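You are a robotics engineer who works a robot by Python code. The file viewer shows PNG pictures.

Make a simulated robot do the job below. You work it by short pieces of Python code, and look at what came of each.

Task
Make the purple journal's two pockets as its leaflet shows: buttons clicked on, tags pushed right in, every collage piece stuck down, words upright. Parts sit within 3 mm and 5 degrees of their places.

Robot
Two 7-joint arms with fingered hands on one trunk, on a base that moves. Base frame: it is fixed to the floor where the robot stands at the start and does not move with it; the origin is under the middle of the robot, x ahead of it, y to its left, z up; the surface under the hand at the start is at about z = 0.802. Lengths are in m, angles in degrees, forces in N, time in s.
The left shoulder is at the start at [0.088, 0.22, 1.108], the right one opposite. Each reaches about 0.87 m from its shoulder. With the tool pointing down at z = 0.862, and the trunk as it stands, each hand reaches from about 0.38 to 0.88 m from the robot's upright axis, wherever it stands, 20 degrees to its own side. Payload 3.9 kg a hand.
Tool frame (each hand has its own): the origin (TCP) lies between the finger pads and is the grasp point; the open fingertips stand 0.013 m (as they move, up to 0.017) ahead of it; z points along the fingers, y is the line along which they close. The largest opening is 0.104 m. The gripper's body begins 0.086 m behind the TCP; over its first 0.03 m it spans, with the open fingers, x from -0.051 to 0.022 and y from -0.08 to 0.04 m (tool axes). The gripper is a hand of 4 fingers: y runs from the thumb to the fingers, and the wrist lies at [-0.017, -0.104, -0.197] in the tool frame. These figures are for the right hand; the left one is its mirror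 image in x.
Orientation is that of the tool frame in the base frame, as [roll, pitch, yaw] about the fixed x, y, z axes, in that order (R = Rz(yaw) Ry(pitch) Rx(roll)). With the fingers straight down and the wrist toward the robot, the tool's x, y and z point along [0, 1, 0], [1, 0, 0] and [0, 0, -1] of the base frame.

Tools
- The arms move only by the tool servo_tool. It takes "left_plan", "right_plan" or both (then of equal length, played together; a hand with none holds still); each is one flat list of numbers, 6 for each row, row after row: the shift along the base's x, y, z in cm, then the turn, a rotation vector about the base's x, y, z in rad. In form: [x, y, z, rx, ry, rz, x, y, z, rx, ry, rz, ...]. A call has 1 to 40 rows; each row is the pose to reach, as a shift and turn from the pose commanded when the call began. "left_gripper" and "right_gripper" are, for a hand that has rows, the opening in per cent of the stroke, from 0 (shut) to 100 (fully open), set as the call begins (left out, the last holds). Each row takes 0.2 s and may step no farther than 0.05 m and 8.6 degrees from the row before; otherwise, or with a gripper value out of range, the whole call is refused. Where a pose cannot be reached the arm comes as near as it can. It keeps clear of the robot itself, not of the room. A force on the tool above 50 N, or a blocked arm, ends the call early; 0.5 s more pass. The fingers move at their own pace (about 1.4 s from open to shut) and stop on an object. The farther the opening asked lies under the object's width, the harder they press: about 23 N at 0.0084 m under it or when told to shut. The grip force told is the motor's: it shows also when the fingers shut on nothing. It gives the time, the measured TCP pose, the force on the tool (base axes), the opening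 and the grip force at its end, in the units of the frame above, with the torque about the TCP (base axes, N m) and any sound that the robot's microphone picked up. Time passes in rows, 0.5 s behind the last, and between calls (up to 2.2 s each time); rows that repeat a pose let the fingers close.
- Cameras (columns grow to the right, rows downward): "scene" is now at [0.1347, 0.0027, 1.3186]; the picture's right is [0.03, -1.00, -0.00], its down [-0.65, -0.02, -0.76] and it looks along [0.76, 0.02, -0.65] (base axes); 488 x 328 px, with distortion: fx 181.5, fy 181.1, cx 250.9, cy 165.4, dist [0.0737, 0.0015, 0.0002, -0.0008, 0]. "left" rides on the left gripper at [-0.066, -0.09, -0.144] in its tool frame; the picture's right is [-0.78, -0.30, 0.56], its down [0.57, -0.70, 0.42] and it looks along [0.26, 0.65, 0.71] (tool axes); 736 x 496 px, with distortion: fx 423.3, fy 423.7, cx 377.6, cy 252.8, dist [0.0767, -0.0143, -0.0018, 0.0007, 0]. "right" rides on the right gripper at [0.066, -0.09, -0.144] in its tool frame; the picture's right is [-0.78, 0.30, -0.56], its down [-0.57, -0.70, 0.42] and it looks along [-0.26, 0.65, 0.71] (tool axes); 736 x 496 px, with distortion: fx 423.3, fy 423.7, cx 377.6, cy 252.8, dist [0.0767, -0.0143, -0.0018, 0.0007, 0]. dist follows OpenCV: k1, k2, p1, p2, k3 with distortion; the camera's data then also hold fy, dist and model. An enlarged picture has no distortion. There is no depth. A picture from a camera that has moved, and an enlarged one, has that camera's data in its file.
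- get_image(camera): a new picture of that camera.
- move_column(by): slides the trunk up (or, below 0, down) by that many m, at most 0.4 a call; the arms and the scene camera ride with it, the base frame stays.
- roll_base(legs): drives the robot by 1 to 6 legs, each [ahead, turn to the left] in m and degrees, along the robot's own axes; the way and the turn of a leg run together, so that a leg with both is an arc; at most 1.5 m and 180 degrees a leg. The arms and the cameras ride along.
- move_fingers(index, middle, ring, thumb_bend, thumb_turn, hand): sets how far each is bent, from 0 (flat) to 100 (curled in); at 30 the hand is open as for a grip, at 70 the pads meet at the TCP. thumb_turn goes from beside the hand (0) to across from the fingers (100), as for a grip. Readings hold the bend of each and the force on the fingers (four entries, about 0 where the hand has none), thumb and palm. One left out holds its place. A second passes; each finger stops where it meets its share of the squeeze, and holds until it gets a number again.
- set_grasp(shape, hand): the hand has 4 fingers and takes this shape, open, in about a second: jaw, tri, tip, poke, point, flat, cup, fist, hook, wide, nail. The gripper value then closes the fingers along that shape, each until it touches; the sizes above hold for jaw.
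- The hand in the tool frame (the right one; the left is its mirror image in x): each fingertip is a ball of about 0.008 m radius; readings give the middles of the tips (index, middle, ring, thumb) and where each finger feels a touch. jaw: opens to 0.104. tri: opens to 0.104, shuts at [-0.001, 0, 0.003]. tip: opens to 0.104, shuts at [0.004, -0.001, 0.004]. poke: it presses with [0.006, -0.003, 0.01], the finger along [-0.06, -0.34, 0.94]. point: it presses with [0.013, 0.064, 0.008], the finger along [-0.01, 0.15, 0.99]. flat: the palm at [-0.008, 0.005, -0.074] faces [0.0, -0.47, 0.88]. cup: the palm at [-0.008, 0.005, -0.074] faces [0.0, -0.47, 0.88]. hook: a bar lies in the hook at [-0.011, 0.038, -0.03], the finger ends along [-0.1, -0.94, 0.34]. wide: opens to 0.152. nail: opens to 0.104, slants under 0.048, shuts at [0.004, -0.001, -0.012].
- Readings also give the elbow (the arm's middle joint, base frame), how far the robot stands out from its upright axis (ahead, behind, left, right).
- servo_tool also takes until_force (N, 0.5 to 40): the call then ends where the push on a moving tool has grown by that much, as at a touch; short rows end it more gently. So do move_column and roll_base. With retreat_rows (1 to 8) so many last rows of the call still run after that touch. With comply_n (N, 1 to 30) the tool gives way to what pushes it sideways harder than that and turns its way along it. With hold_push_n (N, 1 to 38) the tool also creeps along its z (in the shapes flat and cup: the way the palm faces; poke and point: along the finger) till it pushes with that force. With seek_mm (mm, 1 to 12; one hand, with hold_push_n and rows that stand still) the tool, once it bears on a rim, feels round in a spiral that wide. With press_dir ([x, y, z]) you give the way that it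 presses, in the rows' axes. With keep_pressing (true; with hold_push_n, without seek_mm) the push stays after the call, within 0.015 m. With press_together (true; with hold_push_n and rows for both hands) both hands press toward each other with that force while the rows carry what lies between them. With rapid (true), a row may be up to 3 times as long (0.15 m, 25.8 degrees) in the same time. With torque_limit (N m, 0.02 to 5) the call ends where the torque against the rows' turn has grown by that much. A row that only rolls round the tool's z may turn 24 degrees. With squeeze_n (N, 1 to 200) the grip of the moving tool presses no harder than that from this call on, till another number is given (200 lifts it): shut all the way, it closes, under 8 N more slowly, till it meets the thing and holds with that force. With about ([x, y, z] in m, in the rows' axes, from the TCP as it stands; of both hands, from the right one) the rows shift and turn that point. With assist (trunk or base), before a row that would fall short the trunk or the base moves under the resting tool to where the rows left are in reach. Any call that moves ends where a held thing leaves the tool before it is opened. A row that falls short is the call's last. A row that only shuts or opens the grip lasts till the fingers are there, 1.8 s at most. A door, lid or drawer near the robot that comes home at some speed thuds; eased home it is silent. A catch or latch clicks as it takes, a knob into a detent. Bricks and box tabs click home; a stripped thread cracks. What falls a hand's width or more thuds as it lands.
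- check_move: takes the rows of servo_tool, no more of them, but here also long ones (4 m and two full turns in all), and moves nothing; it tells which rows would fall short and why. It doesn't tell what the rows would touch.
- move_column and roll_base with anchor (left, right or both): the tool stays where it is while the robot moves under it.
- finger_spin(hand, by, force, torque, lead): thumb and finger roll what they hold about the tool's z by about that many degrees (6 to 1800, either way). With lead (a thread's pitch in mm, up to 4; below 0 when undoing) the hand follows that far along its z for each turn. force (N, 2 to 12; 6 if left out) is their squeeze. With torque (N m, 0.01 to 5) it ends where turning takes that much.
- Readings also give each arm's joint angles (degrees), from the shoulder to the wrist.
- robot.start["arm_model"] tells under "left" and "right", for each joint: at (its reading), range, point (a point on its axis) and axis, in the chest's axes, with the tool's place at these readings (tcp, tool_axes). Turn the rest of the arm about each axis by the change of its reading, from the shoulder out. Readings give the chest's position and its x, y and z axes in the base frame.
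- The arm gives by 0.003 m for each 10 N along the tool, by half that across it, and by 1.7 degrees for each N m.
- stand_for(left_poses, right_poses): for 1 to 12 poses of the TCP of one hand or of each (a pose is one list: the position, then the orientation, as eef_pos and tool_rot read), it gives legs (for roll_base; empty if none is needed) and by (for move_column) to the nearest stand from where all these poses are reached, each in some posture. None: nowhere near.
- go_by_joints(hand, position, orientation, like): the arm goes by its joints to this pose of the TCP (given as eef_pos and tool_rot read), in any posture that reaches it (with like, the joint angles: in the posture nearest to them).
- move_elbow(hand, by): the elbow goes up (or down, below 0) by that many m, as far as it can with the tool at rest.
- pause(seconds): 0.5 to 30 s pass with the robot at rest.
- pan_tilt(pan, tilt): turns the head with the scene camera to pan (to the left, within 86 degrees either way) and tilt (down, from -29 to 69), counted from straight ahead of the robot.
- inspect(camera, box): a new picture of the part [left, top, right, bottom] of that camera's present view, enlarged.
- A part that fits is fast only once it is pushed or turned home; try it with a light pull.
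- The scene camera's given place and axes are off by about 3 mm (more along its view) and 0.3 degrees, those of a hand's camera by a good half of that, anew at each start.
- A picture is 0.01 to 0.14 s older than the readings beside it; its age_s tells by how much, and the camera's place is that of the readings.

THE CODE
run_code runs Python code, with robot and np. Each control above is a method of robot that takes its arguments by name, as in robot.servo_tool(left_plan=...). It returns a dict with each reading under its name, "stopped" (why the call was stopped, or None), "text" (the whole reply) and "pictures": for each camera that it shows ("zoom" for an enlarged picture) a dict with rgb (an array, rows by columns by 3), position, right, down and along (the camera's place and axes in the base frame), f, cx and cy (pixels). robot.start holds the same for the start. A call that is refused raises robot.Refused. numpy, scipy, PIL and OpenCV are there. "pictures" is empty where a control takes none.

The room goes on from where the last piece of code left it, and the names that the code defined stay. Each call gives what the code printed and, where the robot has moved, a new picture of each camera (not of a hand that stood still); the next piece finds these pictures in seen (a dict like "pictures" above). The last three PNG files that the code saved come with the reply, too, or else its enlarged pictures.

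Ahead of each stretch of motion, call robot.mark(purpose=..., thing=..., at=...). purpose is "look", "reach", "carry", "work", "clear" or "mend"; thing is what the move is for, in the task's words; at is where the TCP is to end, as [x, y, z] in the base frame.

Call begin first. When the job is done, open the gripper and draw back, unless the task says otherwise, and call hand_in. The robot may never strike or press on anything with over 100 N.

Request:
begin()

```text
The code runs in /workdir/runs/start0.
t: 0.0
left_eef_pos: [0.5805, 0.1779, 1.1267]
left_tool_rot: [179.9, 0.0, 90.1]
left_wrist_force: [0.1, -0.1, -0.5]
left_torque: [0.0, 0.01, -0.02]
left_finger_gap: 0.1037
left_gripper_force: 0.1
left_shape: jaw
left_bend: [30.0, 30.0, 30.0, 30.0, 98.0]
left_finger forces: [0.1, 0.0, 0.0, 0.1, 0.1, 0.0]
left_fingertips: [[-0.0123, 0.0584, 0.0036], [0.0112, 0.06, 0.0032], [0.0352, 0.06, -0.0003], [-0.0006, -0.0598, 0.0008]]
left_joint angles: [62.5, 45.2, -17.9, 112.0, 52.3, -115.2, 47.5]
left_elbow: [0.3287, 0.37, 1.0571]
right_eef_pos: [0.4972, -0.2894, 1.1314]
right_tool_rot: [-180.0, 0.0, 89.9]
right_wrist_force: [0.9, 0.3, 0.4]
right_torque: [0.0, -0.03, 0.01]
right_finger_gap: 0.1035
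right_gripper_force: 0.0
right_shape: jaw
right_bend: [30.0, 30.0, 30.0, 30.0, 98.0]
right_finger forces: [0.0, 0.0, 0.0, 0.1, 0.0, 0.1]
right_fingertips: [[0.0115, 0.0587, 0.0034], [-0.0108, 0.0598, 0.0038], [-0.0344, 0.059, 0.0001], [0.0004, -0.0596, 0.0008]]
right_joint angles: [41.3, 83.0, -0.5, 126.7, 83.0, -98.2, 47.8]
right_elbow: [0.1839, -0.4951, 1.1109]
trunk travel left (down, up): [-0.55, 0.39]
robot x, y, heading: [0.0008, 0.0028, -0.1]
stands out: [0.657, 0.235, 0.447, 0.569]
chest position: [-0.0001, -0.0004, 1.0965]
chest axes: [[1.0, 0.0, -0.0002], [0.0, 1.0, 0.0], [0.0002, 0.0, 1.0]]
head pan, tilt: [1.9, 40.7]
at 0 s; pictures: scene, right, left
```

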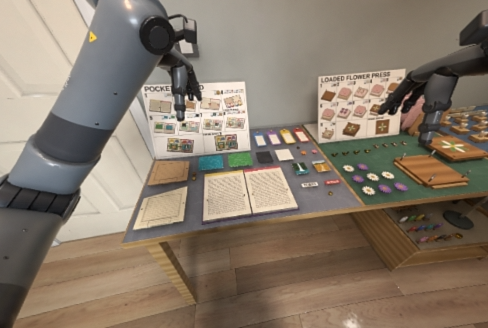

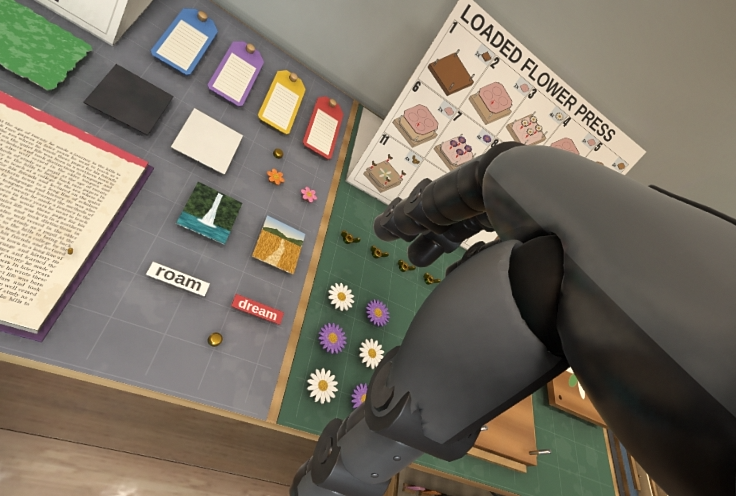

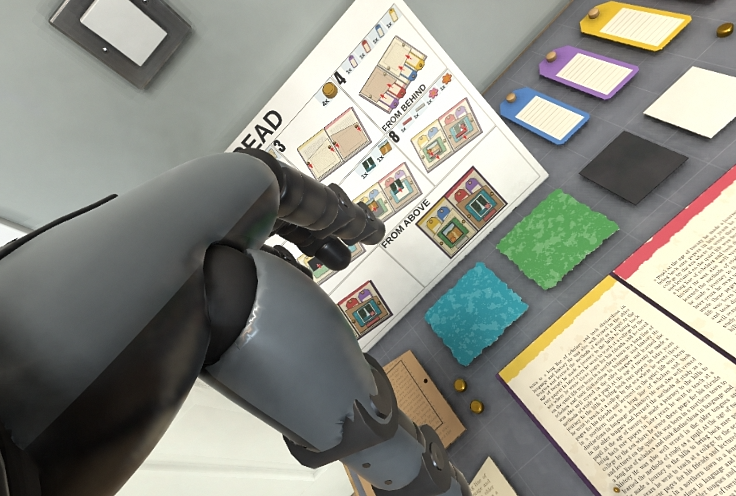

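```python
import numpy as np
from PIL import Image
print(robot.start.keys())
for k,v in robot.start['pictures'].items():
    print(k,{a:(b if a!='rgb' else b.shape) for a,b in v.items()})
r=robot.inspect(camera='scene',box=[135,75,255,165])
Image.fromarray(r['pictures']['zoom']['rgb']).save('a.png')
print({a:(b if a!='rgb' else b.shape) for a,b in r['pictures']['zoom'].items()})
r=robot.inspect(camera='scene',box=[120,120,360,250])
Image.fromarray(r['pictures']['zoom']['rgb']).save('b.png')
r=robot.inspect(camera='left',box=[260,0,560,300])
Image.fromarray(r['pictures']['zoom']['rgb']).save('c.png')
```

```text
dict_keys(['stopped', 'text', 't', 'left_eef_pos', 'left_tool_rot', 'left_wrist_force', 'left_torque', 'left_finger_gap', 'left_gripper_force', 'left_shape', 'left_bend', 'left_finger forces', 'left_fingertips', 'left_joint angles', 'left_elbow', 'right_eef_pos', 'right_tool_rot', 'right_wrist_force', 'right_torque', 'right_finger_gap', 'right_gripper_force', 'right_shape', 'right_bend', 'right_finger forces', 'right_fingertips', 'right_joint angles', 'right_elbow', 'trunk travel left (down, up)', 'robot x, y, heading', 'stands out', 'chest position', 'chest axes', 'head pan, tilt', 'pictures', 'arm_model'])
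scene {'position': array([0.1347, 0.0027, 1.3186]), 'right': array([ 3.250e-02, -9.995e-01, -1.000e-04]), 'down': array([-0.652 , -0.0212, -0.7579]), 'along': array([ 0.7575,  0.0247, -0.6524]), 'f': 181.5, 'cx': 250.9, 'cy': 165.4, 'fy': 181.1, 'dist': array([ 0.0737,  0.0015,  0.0002, -0.0008,  0.    ]), 'model': 'radial', 'age_s': 0.048, 'rgb': (328, 488, 3)}
right {'position': array([ 0.4087, -0.222 ,  1.273 ]), 'right': array([ 0.2964, -0.7753,  0.5577]), 'down': array([-0.6998, -0.5736, -0.4256]), 'along': array([ 0.6499, -0.2642, -0.7126]), 'f': 423.3, 'cx': 377.6, 'cy': 252.8, 'fy': 423.7, 'dist': array([ 0.0767, -0.0143, -0.0018,  0.0007,  0.    ]), 'model': 'radial', 'age_s': 0.04, 'rgb': (496, 736, 3)}
left {'position': array([0.4893, 0.1108, 1.2687]), 'right': array([-0.2962, -0.7759, -0.557 ]), 'down': array([-0.7026,  0.572 , -0.4233]), 'along': array([ 0.647 ,  0.2659, -0.7146]), 'f': 423.3, 'cx': 377.6, 'cy': 252.8, 'fy': 423.7, 'dist': array([ 0.0767, -0.0143, -0.0018,  0.0007,  0.    ]), 'model': 'radial', 'age_s': 0.045, 'rgb': (496, 736, 3)}
{'position': array([0.1347, 0.0027, 1.3186]), 'right': array([ 3.250e-02, -9.995e-01, -1.000e-04]), 'down': array([-0.652 , -0.0212, -0.7579]), 'along': array([ 0.7575,  0.0247, -0.6524]), 'f': 670.4, 'cx': 444.2, 'cy': 328.8, 'age_s': 0.048, 'rgb': (327, 488, 3)}
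at 0 s; pictures: a.png, b.png, c.png
```

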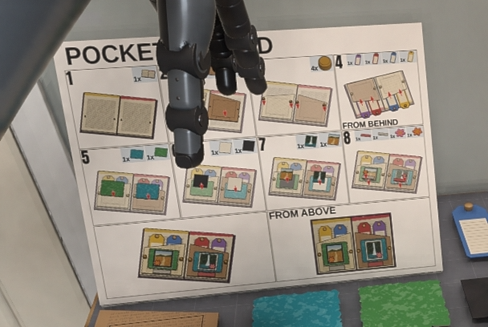

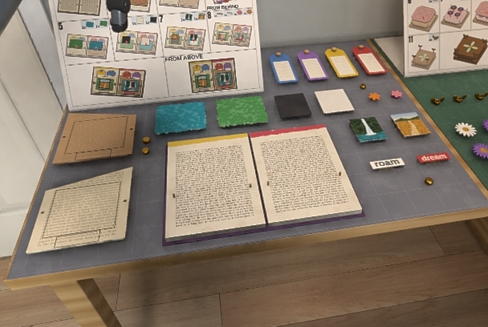

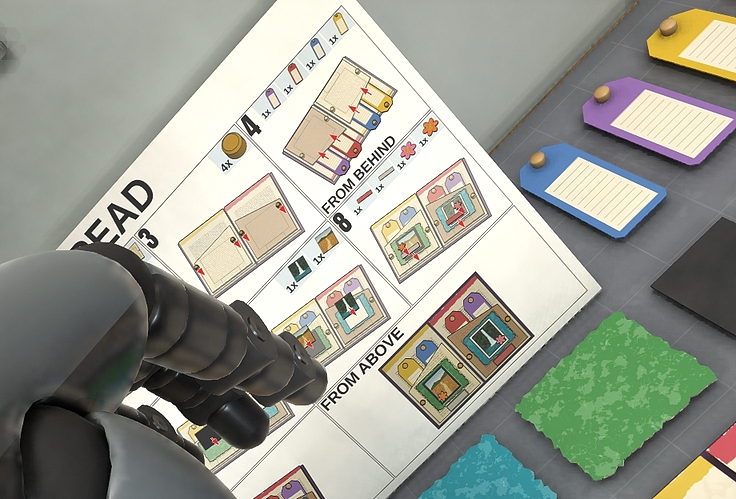

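```python
import cv2
def zoom(cam,box,name=None):
    r=robot.inspect(camera=cam,box=list(box))
    p=r['pictures']['zoom']
    if name: Image.fromarray(p['rgb']).save(name)
    return p
def rot(p,ang,name,scale=1.0):
    im=Image.fromarray(p['rgb'])
    if scale!=1: im=im.resize((int(im.width*scale),int(im.height*scale)),Image.LANCZOS)
    im.rotate(ang,resample=Image.BICUBIC,expand=True).save(name)
p=zoom('left',[330,0,480,150]); rot(p,-45,'a.png',1.4)
p=zoom('left',[385,85,515,185]); rot(p,-45,'b.png',1.4)
p=zoom('left',[400,155,530,270]); rot(p,-45,'c.png',1.4)
```

```text
at 0 s; pictures: a.png, b.png, c.png
```

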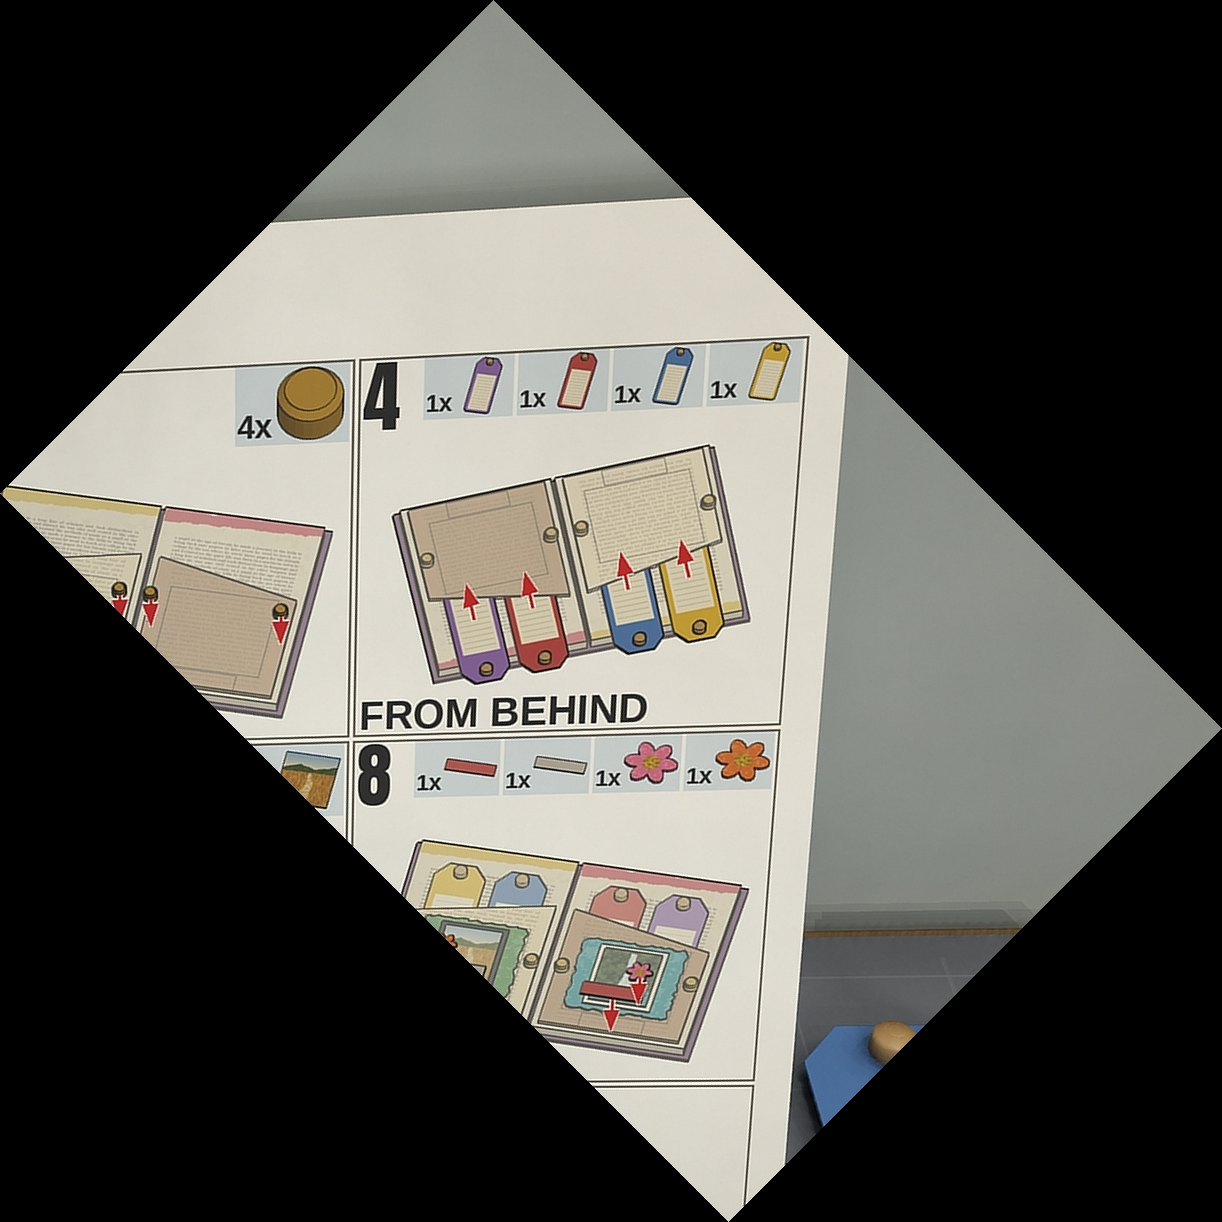

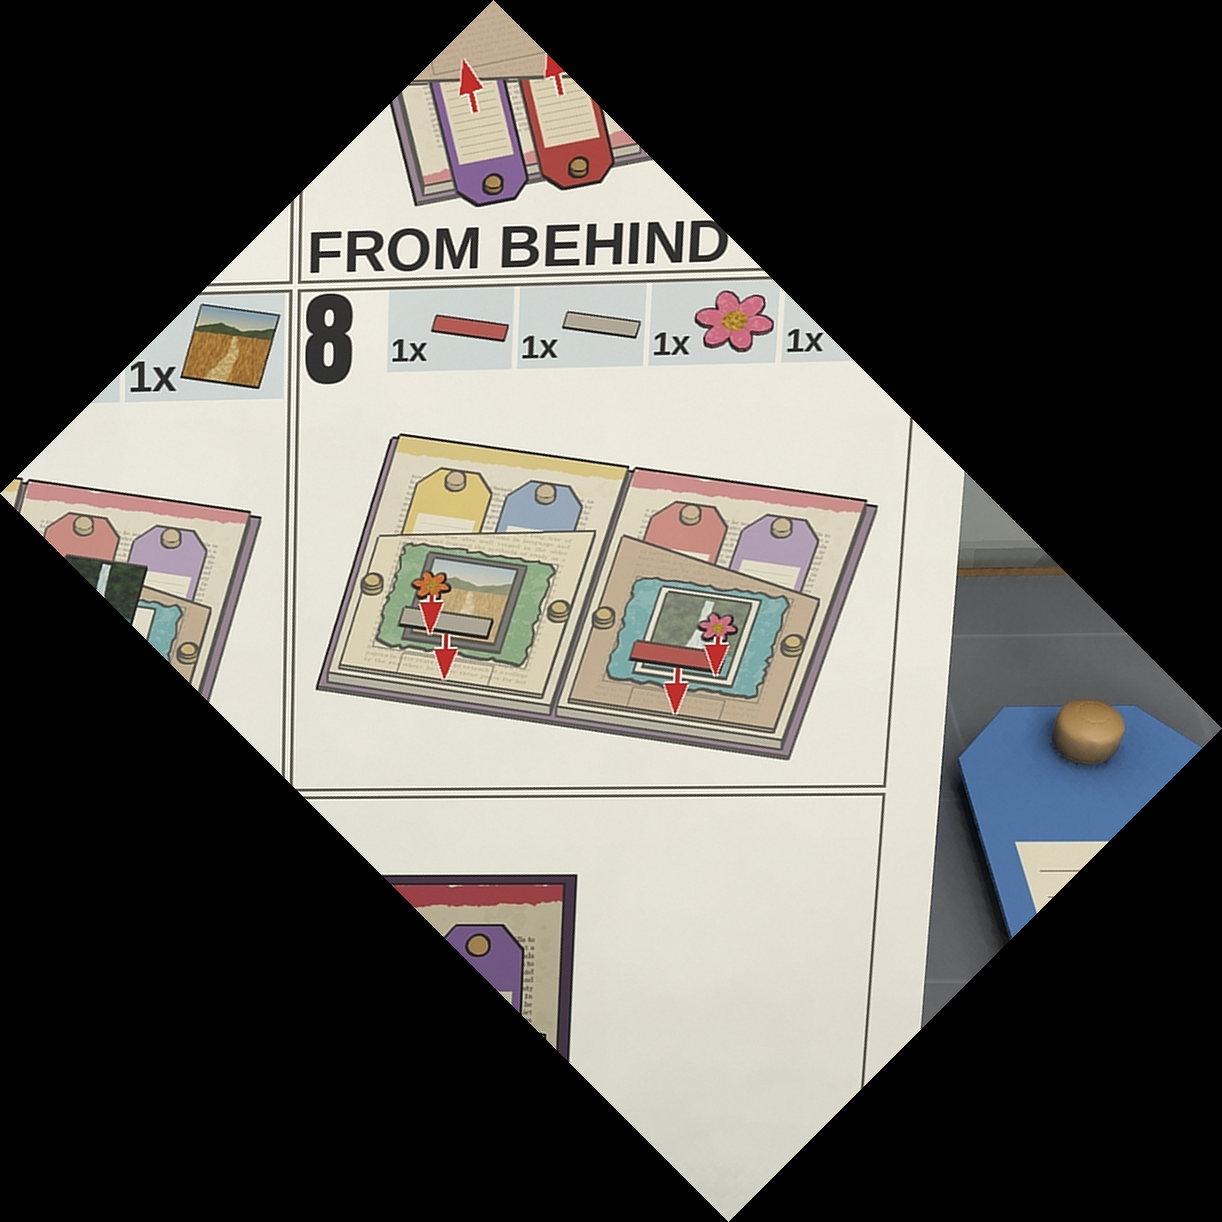

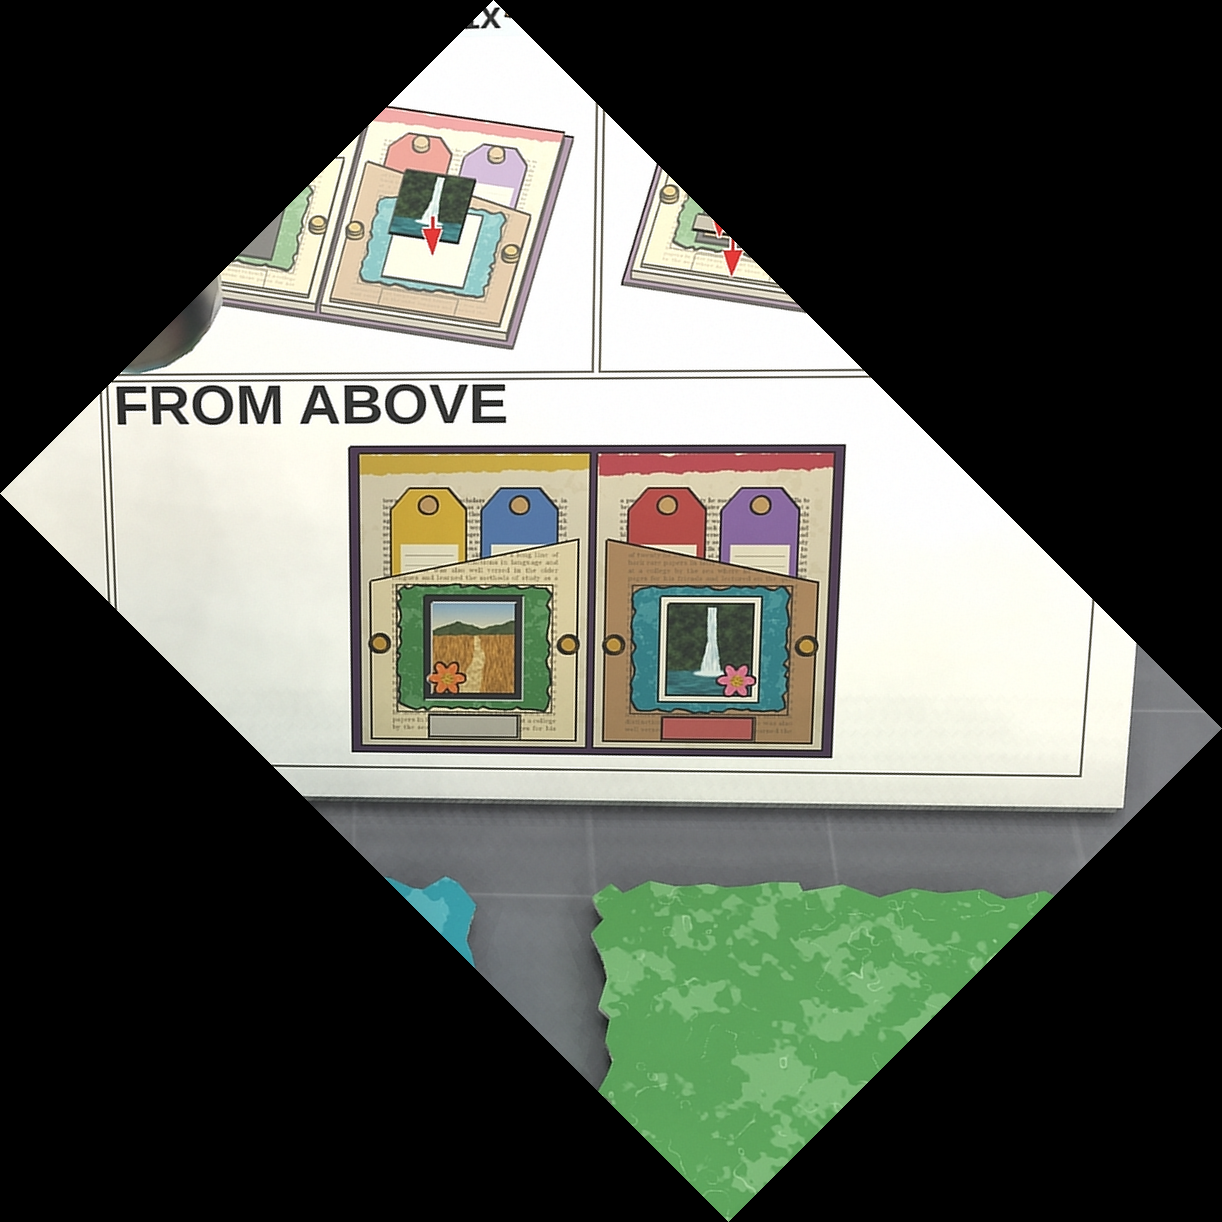

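```python
def up(p,name,s=2):
    im=Image.fromarray(p['rgb']); im.resize((int(im.width*s),int(im.height*s)),Image.LANCZOS).save(name)
up(zoom('scene',[142,85,212,135]),'a.png',2.5)
up(zoom('scene',[180,85,250,135]),'b.png',2.5)
up(zoom('scene',[150,120,250,165]),'c.png',2.5)
```

```text
at 0 s; pictures: a.png, b.png, c.png
```

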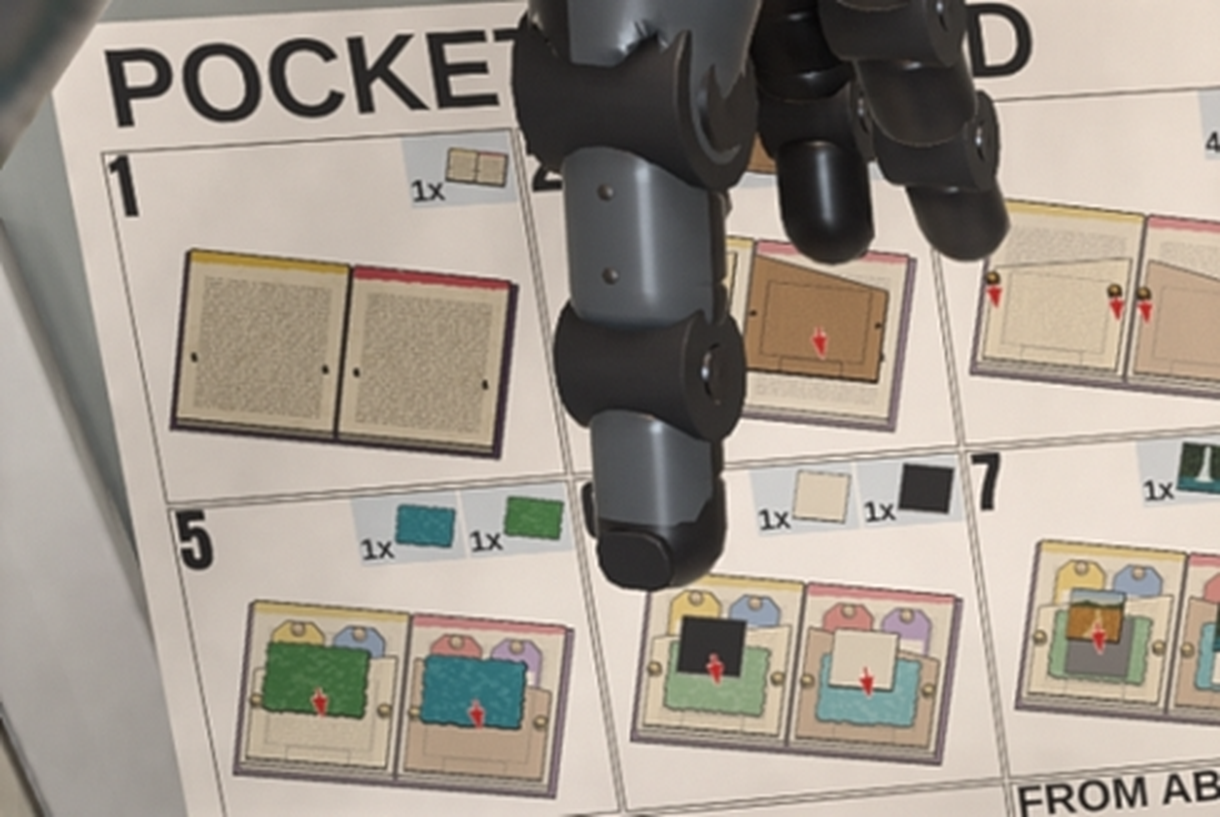

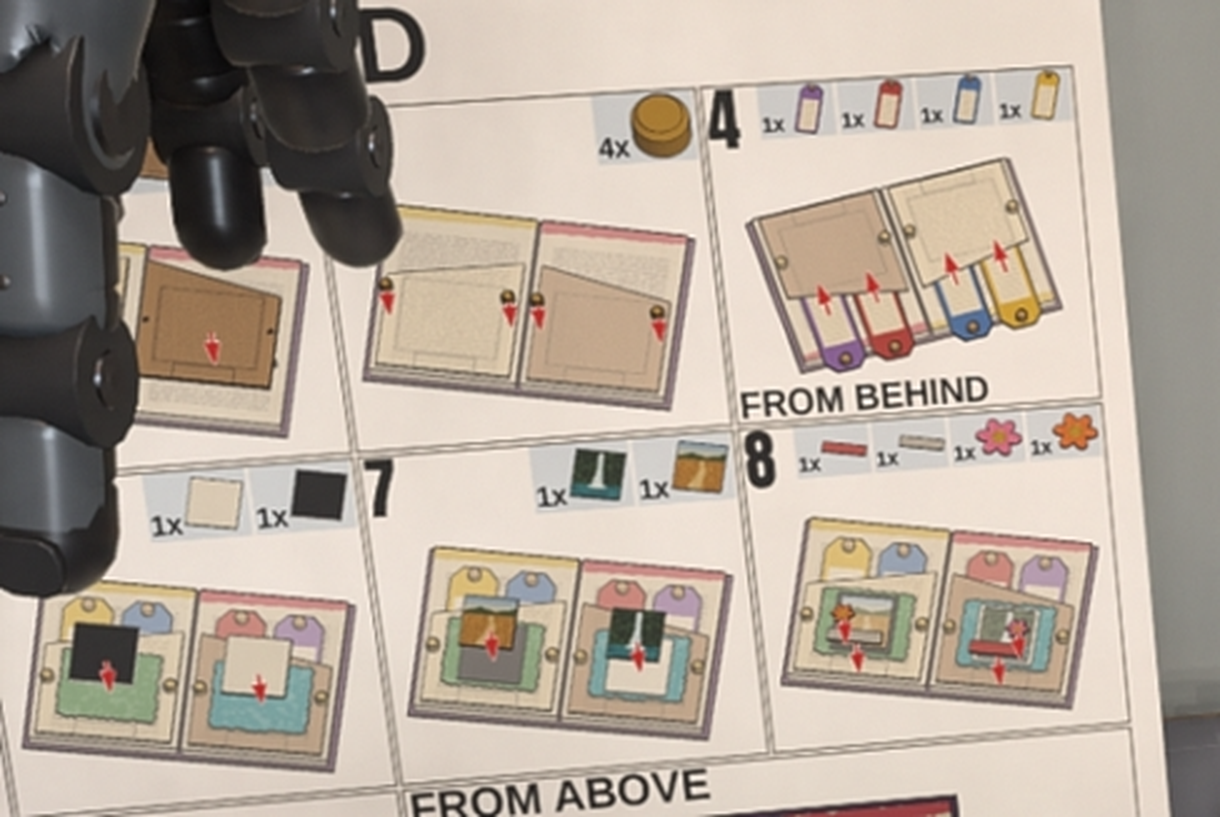

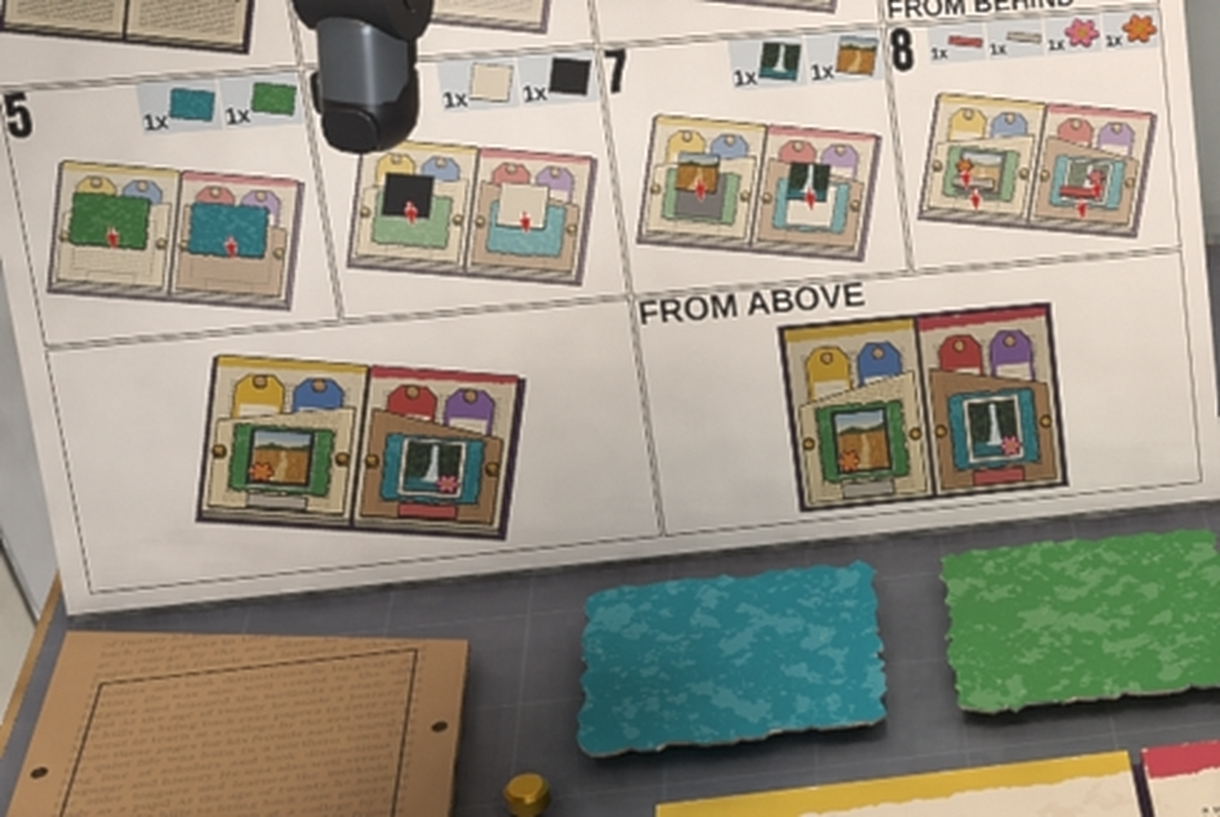

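```python
up(zoom('scene',[125,180,205,235]),'a.png',2.5)
up(zoom('scene',[135,150,215,200]),'b.png',2.5)
up(zoom('scene',[190,160,310,235]),'c.png',2.5)
```

```text
at 0 s; pictures: a.png, b.png, c.png
```

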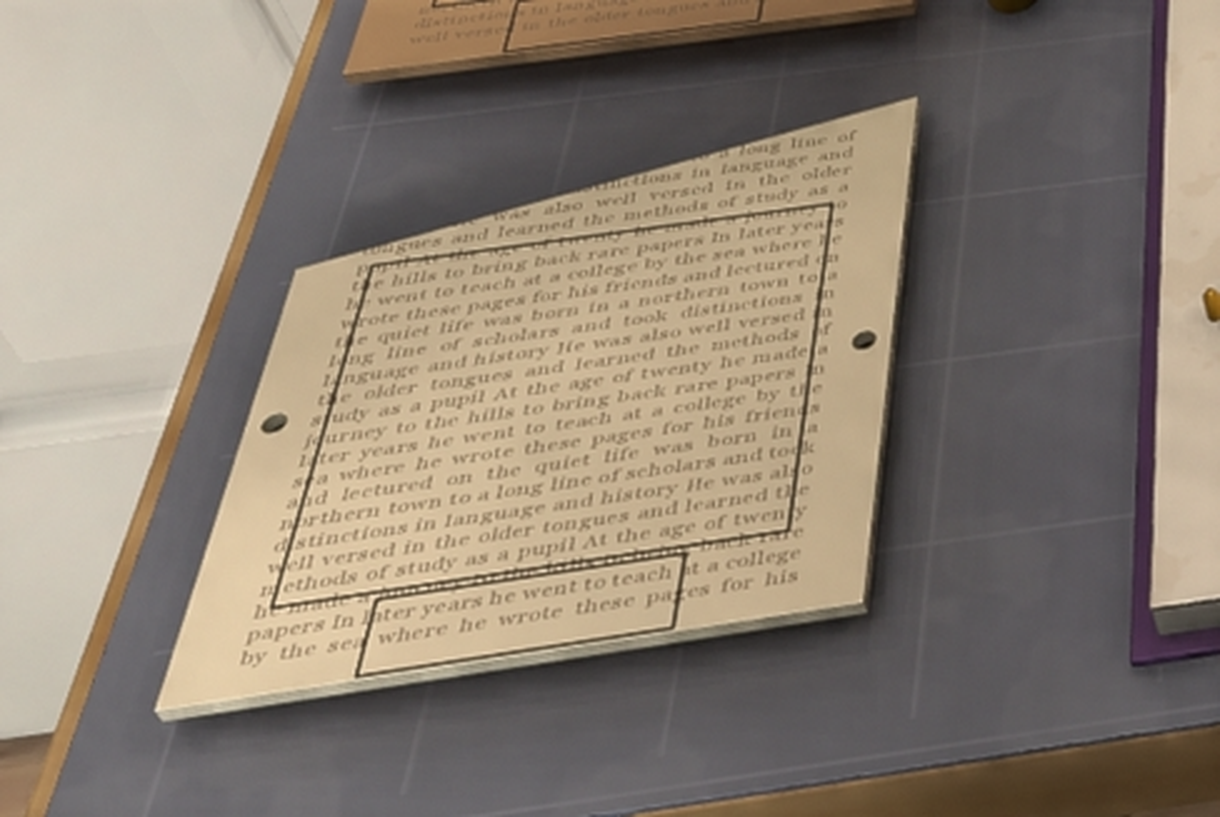

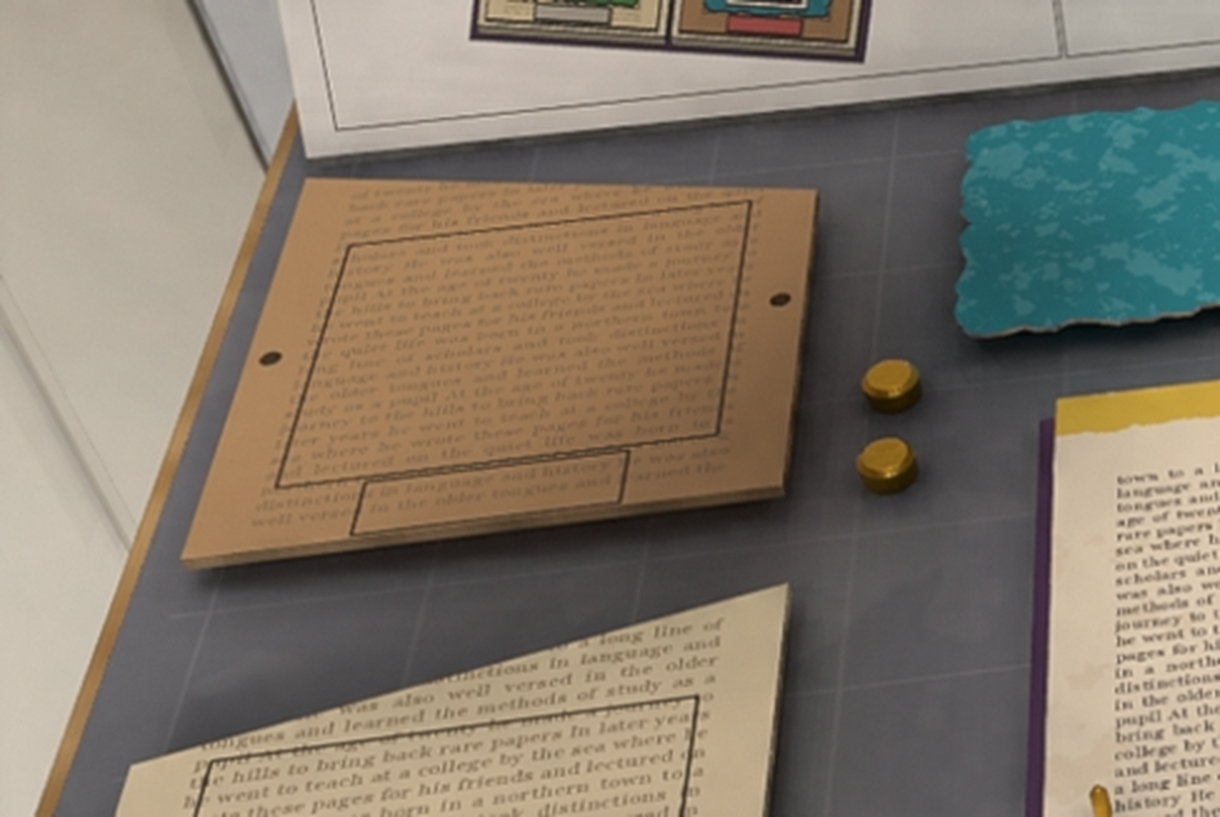

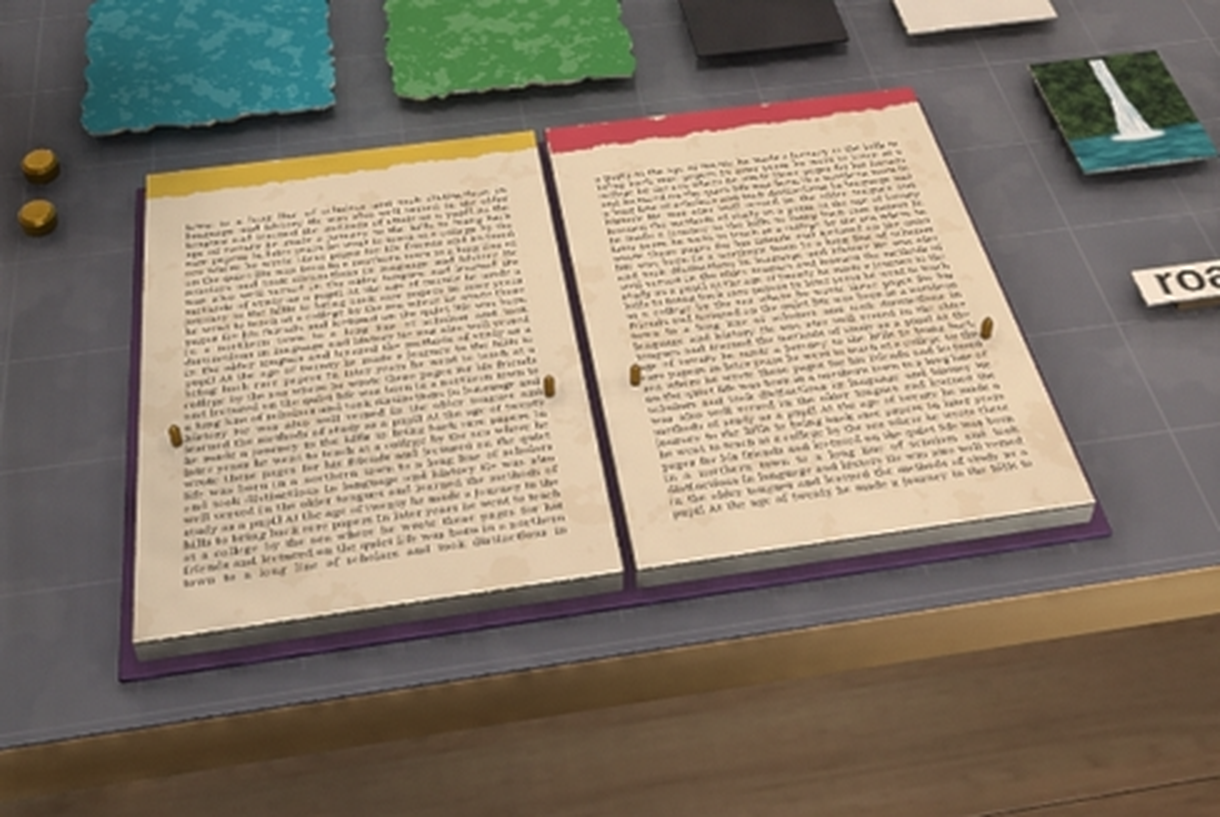

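```python
up(zoom('right',[140,0,360,170]),'a.png',1.6)
up(zoom('right',[160,130,340,290]),'b.png',1.6)
up(zoom('right',[0,200,300,370]),'c.png',1.6)
```

```text
at 0 s; pictures: a.png, b.png, c.png
```

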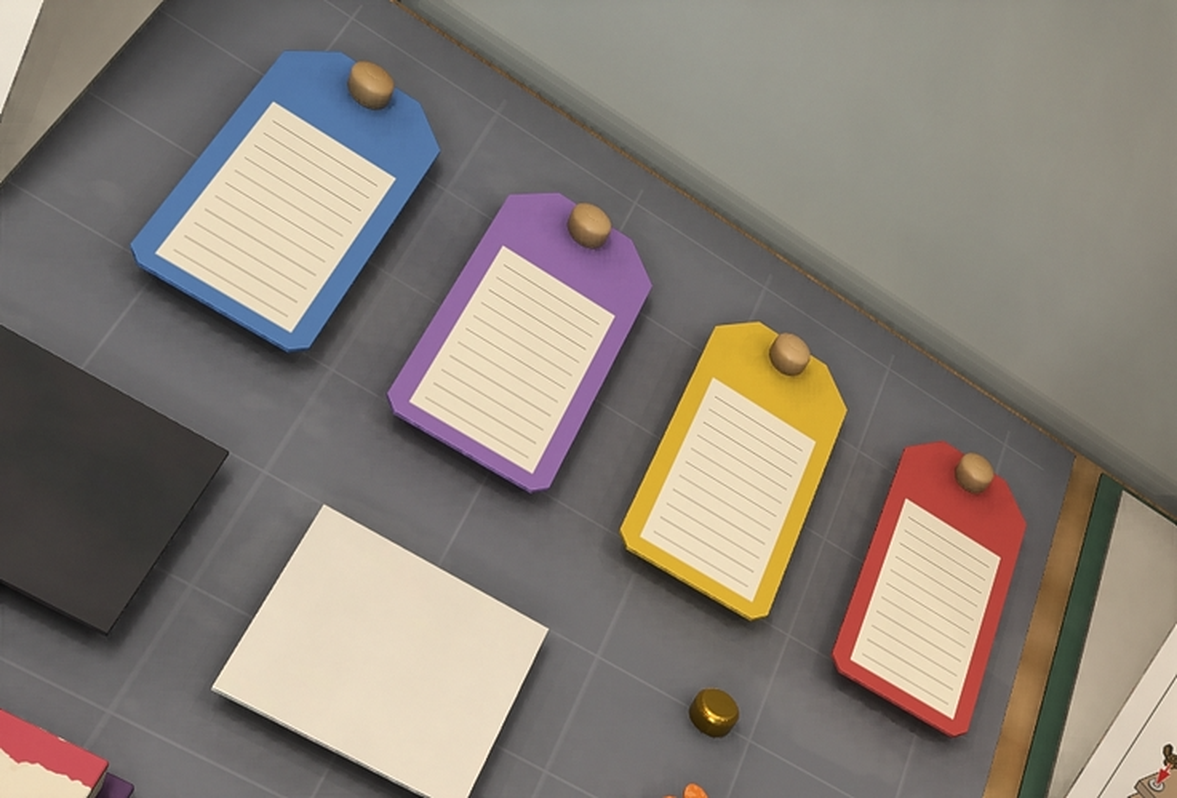

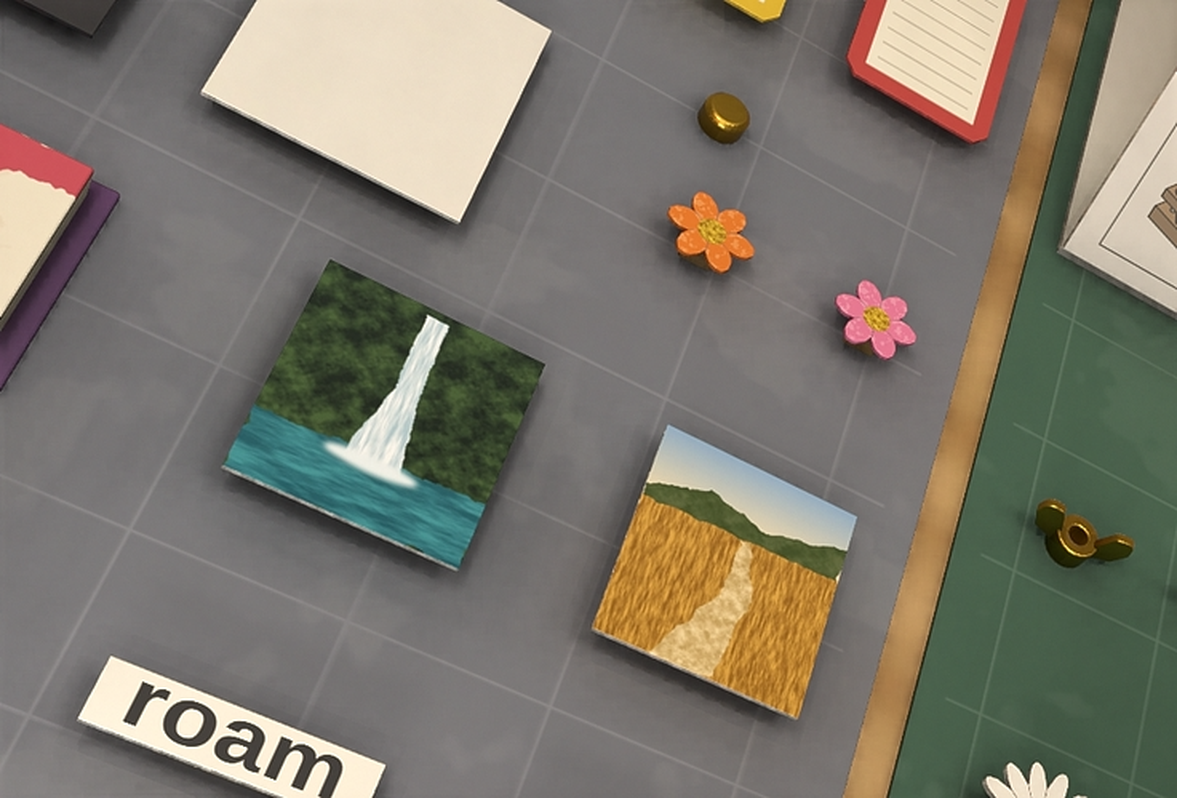

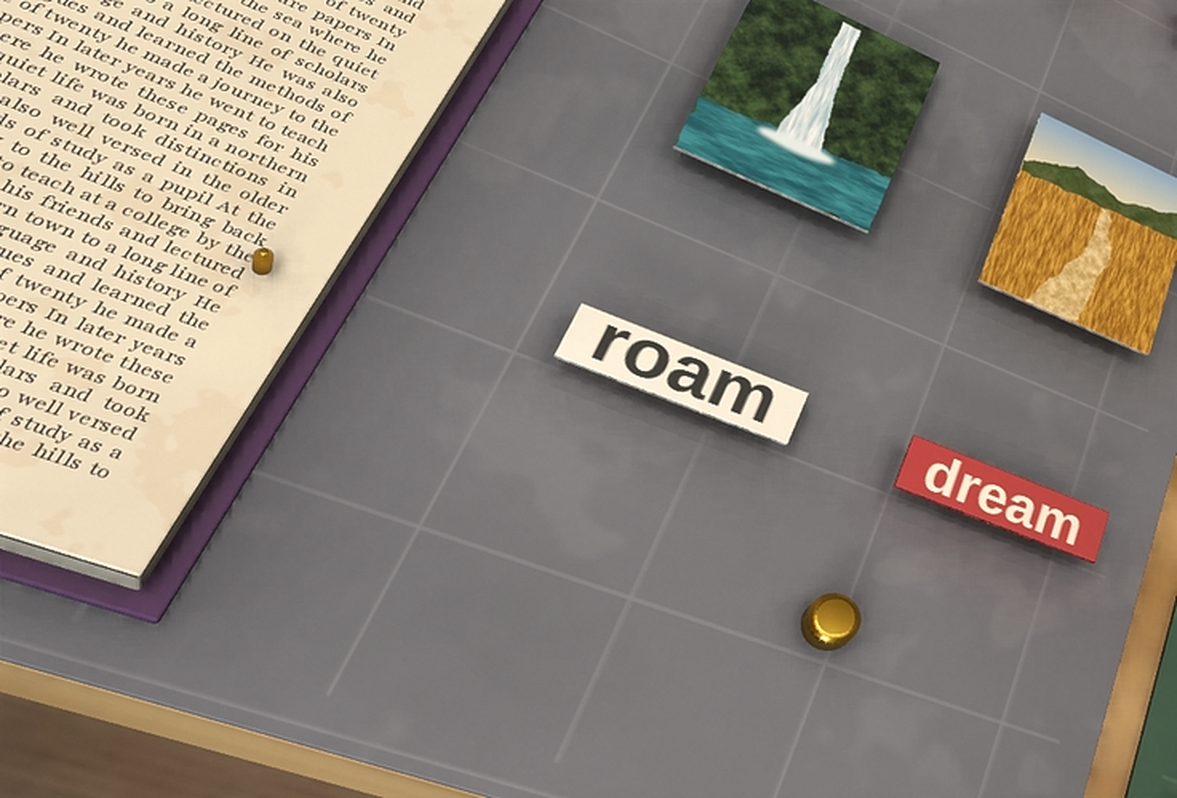

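```python
from scipy.spatial.transform import Rotation as Rot
def camR(p):
    R=np.array([p['right'],p['down'],p['along']],float)
    U,S,Vt=np.linalg.svd(R); return U@Vt
def proj(p,X):
    X=np.asarray(X,float); c=(X-p['position'])@camR(p).T
    x=c[...,0]/c[...,2]; y=c[...,1]/c[...,2]
    if 'dist' in p and p['dist'] is not None:
        k1,k2,p1,p2,k3=p['dist']; r2=x*x+y*y; k=1+k1*r2+k2*r2*r2+k3*r2**3
        x,y=x*k+2*p1*x*y+p2*(r2+2*x*x), y*k+p1*(r2+2*y*y)+2*p2*x*y
    return np.stack([p['f']*x+p['cx'],p.get('fy',p['f'])*y+p['cy']],-1)
def ray(p,uv):
    uv=np.asarray(uv,float)
    x=(uv[0]-p['cx'])/p['f']; y=(uv[1]-p['cy'])/p.get('fy',p['f'])
    if 'dist' in p and p['dist'] is not None:
        x,y=cv2.undistortPoints(np.array([[[x,y]]]),np.eye(3),np.array(p['dist']))[0,0]
    d=camR(p).T@np.array([x,y,1.]); return np.array(p['position'],float),d/np.linalg.norm(d)
def onz(p,uv,z):
    o,d=ray(p,uv); return o+d*(z-o[2])/d[2]
def tri(rays):
    A=np.zeros((3,3));b=np.zeros(3)
    for o,d in rays:
        M=np.eye(3)-np.outer(d,d);A+=M;b+=M@o
    X=np.linalg.solve(A,b)
    return X,[float(np.linalg.norm((np.eye(3)-np.outer(d,d))@(X-o))) for o,d in rays]
def tiles(cam,box,w):
    W,H=(488,328) if cam=='scene' else (736,496)
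    h=w*H/W; out=[]
    xs=np.arange(box[0],box[2],w*0.88); ys=np.arange(box[1],box[3],h*0.88)
    for y in ys:
        for x in xs:
            x0=min(max(x,0),W-w);y0=min(max(y,0),H-h)
            out.append(zoom(cam,[int(x0),int(y0),int(x0+w),int(y0+h)]))
    return out
def ortho(ps,xr,yr,z,res=0.0005):
    # picture: up = +x, left = +y
    if isinstance(ps,dict): ps=[ps]
    xs=np.arange(xr[1],xr[0],-res); ys=np.arange(yr[1],yr[0],-res)
    X,Y=np.meshgrid(xs,ys,indexing='ij'); P=np.stack([X,Y,np.full_like(X,z)],-1)
    out=np.zeros(X.shape+(3,),np.uint8); best=np.zeros(X.shape)
    for p in ps:
        uv=proj(p,P).astype(np.float32); H,W=p['rgb'].shape[:2]
        m=np.minimum(np.minimum(uv[...,0],W-1-uv[...,0]),np.minimum(uv[...,1],H-1-uv[...,1]))
        m=np.where(((P-p['position'])@p['along'])>0,m,-1)
        if not (m>best).any(): continue
        im=cv2.remap(p['rgb'],uv[...,0],uv[...,1],cv2.INTER_CUBIC)
        s=m>best; out[s]=im[s]; best=np.maximum(best,m)
    return out
def grid(im,xr,yr,res,step=0.05,lines=False):
    im=im.copy()
    for x in np.arange(np.ceil(xr[0]/step)*step,xr[1],step):
        r=int(round((xr[1]-x)/res)); cv2.line(im,(0,r),(im.shape[1] if lines else 12,r),(255,0,255),1); cv2.putText(im,'%.3f'%x,(14,r+4),0,0.4,(255,0,255),1)
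    for y in np.arange(np.ceil(yr[0]/step)*step,yr[1],step):
        c=int(round((yr[1]-y)/res)); cv2.line(im,(c,0),(c,im.shape[0] if lines else 12),(255,0,255),1); cv2.putText(im,'%.3f'%y,(c-18,24),0,0.4,(255,0,255),1)
    return im
def sv(im,name): Image.fromarray(im).save(name)
T0={'scene':tiles('scene',[115,75,365,250],82),'right':tiles('right',[0,0,370,430],124),'left':tiles('left',[330,0,736,496],124)}
print({k:len(v) for k,v in T0.items()})
xr=(0.36,0.90);yr=(-0.36,0.44)
for n,k in zip('abc',T0): sv(grid(ortho(T0[k],xr,yr,0.805,0.0006),xr,yr,0.0006),n+'.png')
```

```text
{'scene': 16, 'right': 24, 'left': 28}
at 0 s; pictures: a.png, b.png, c.png
```

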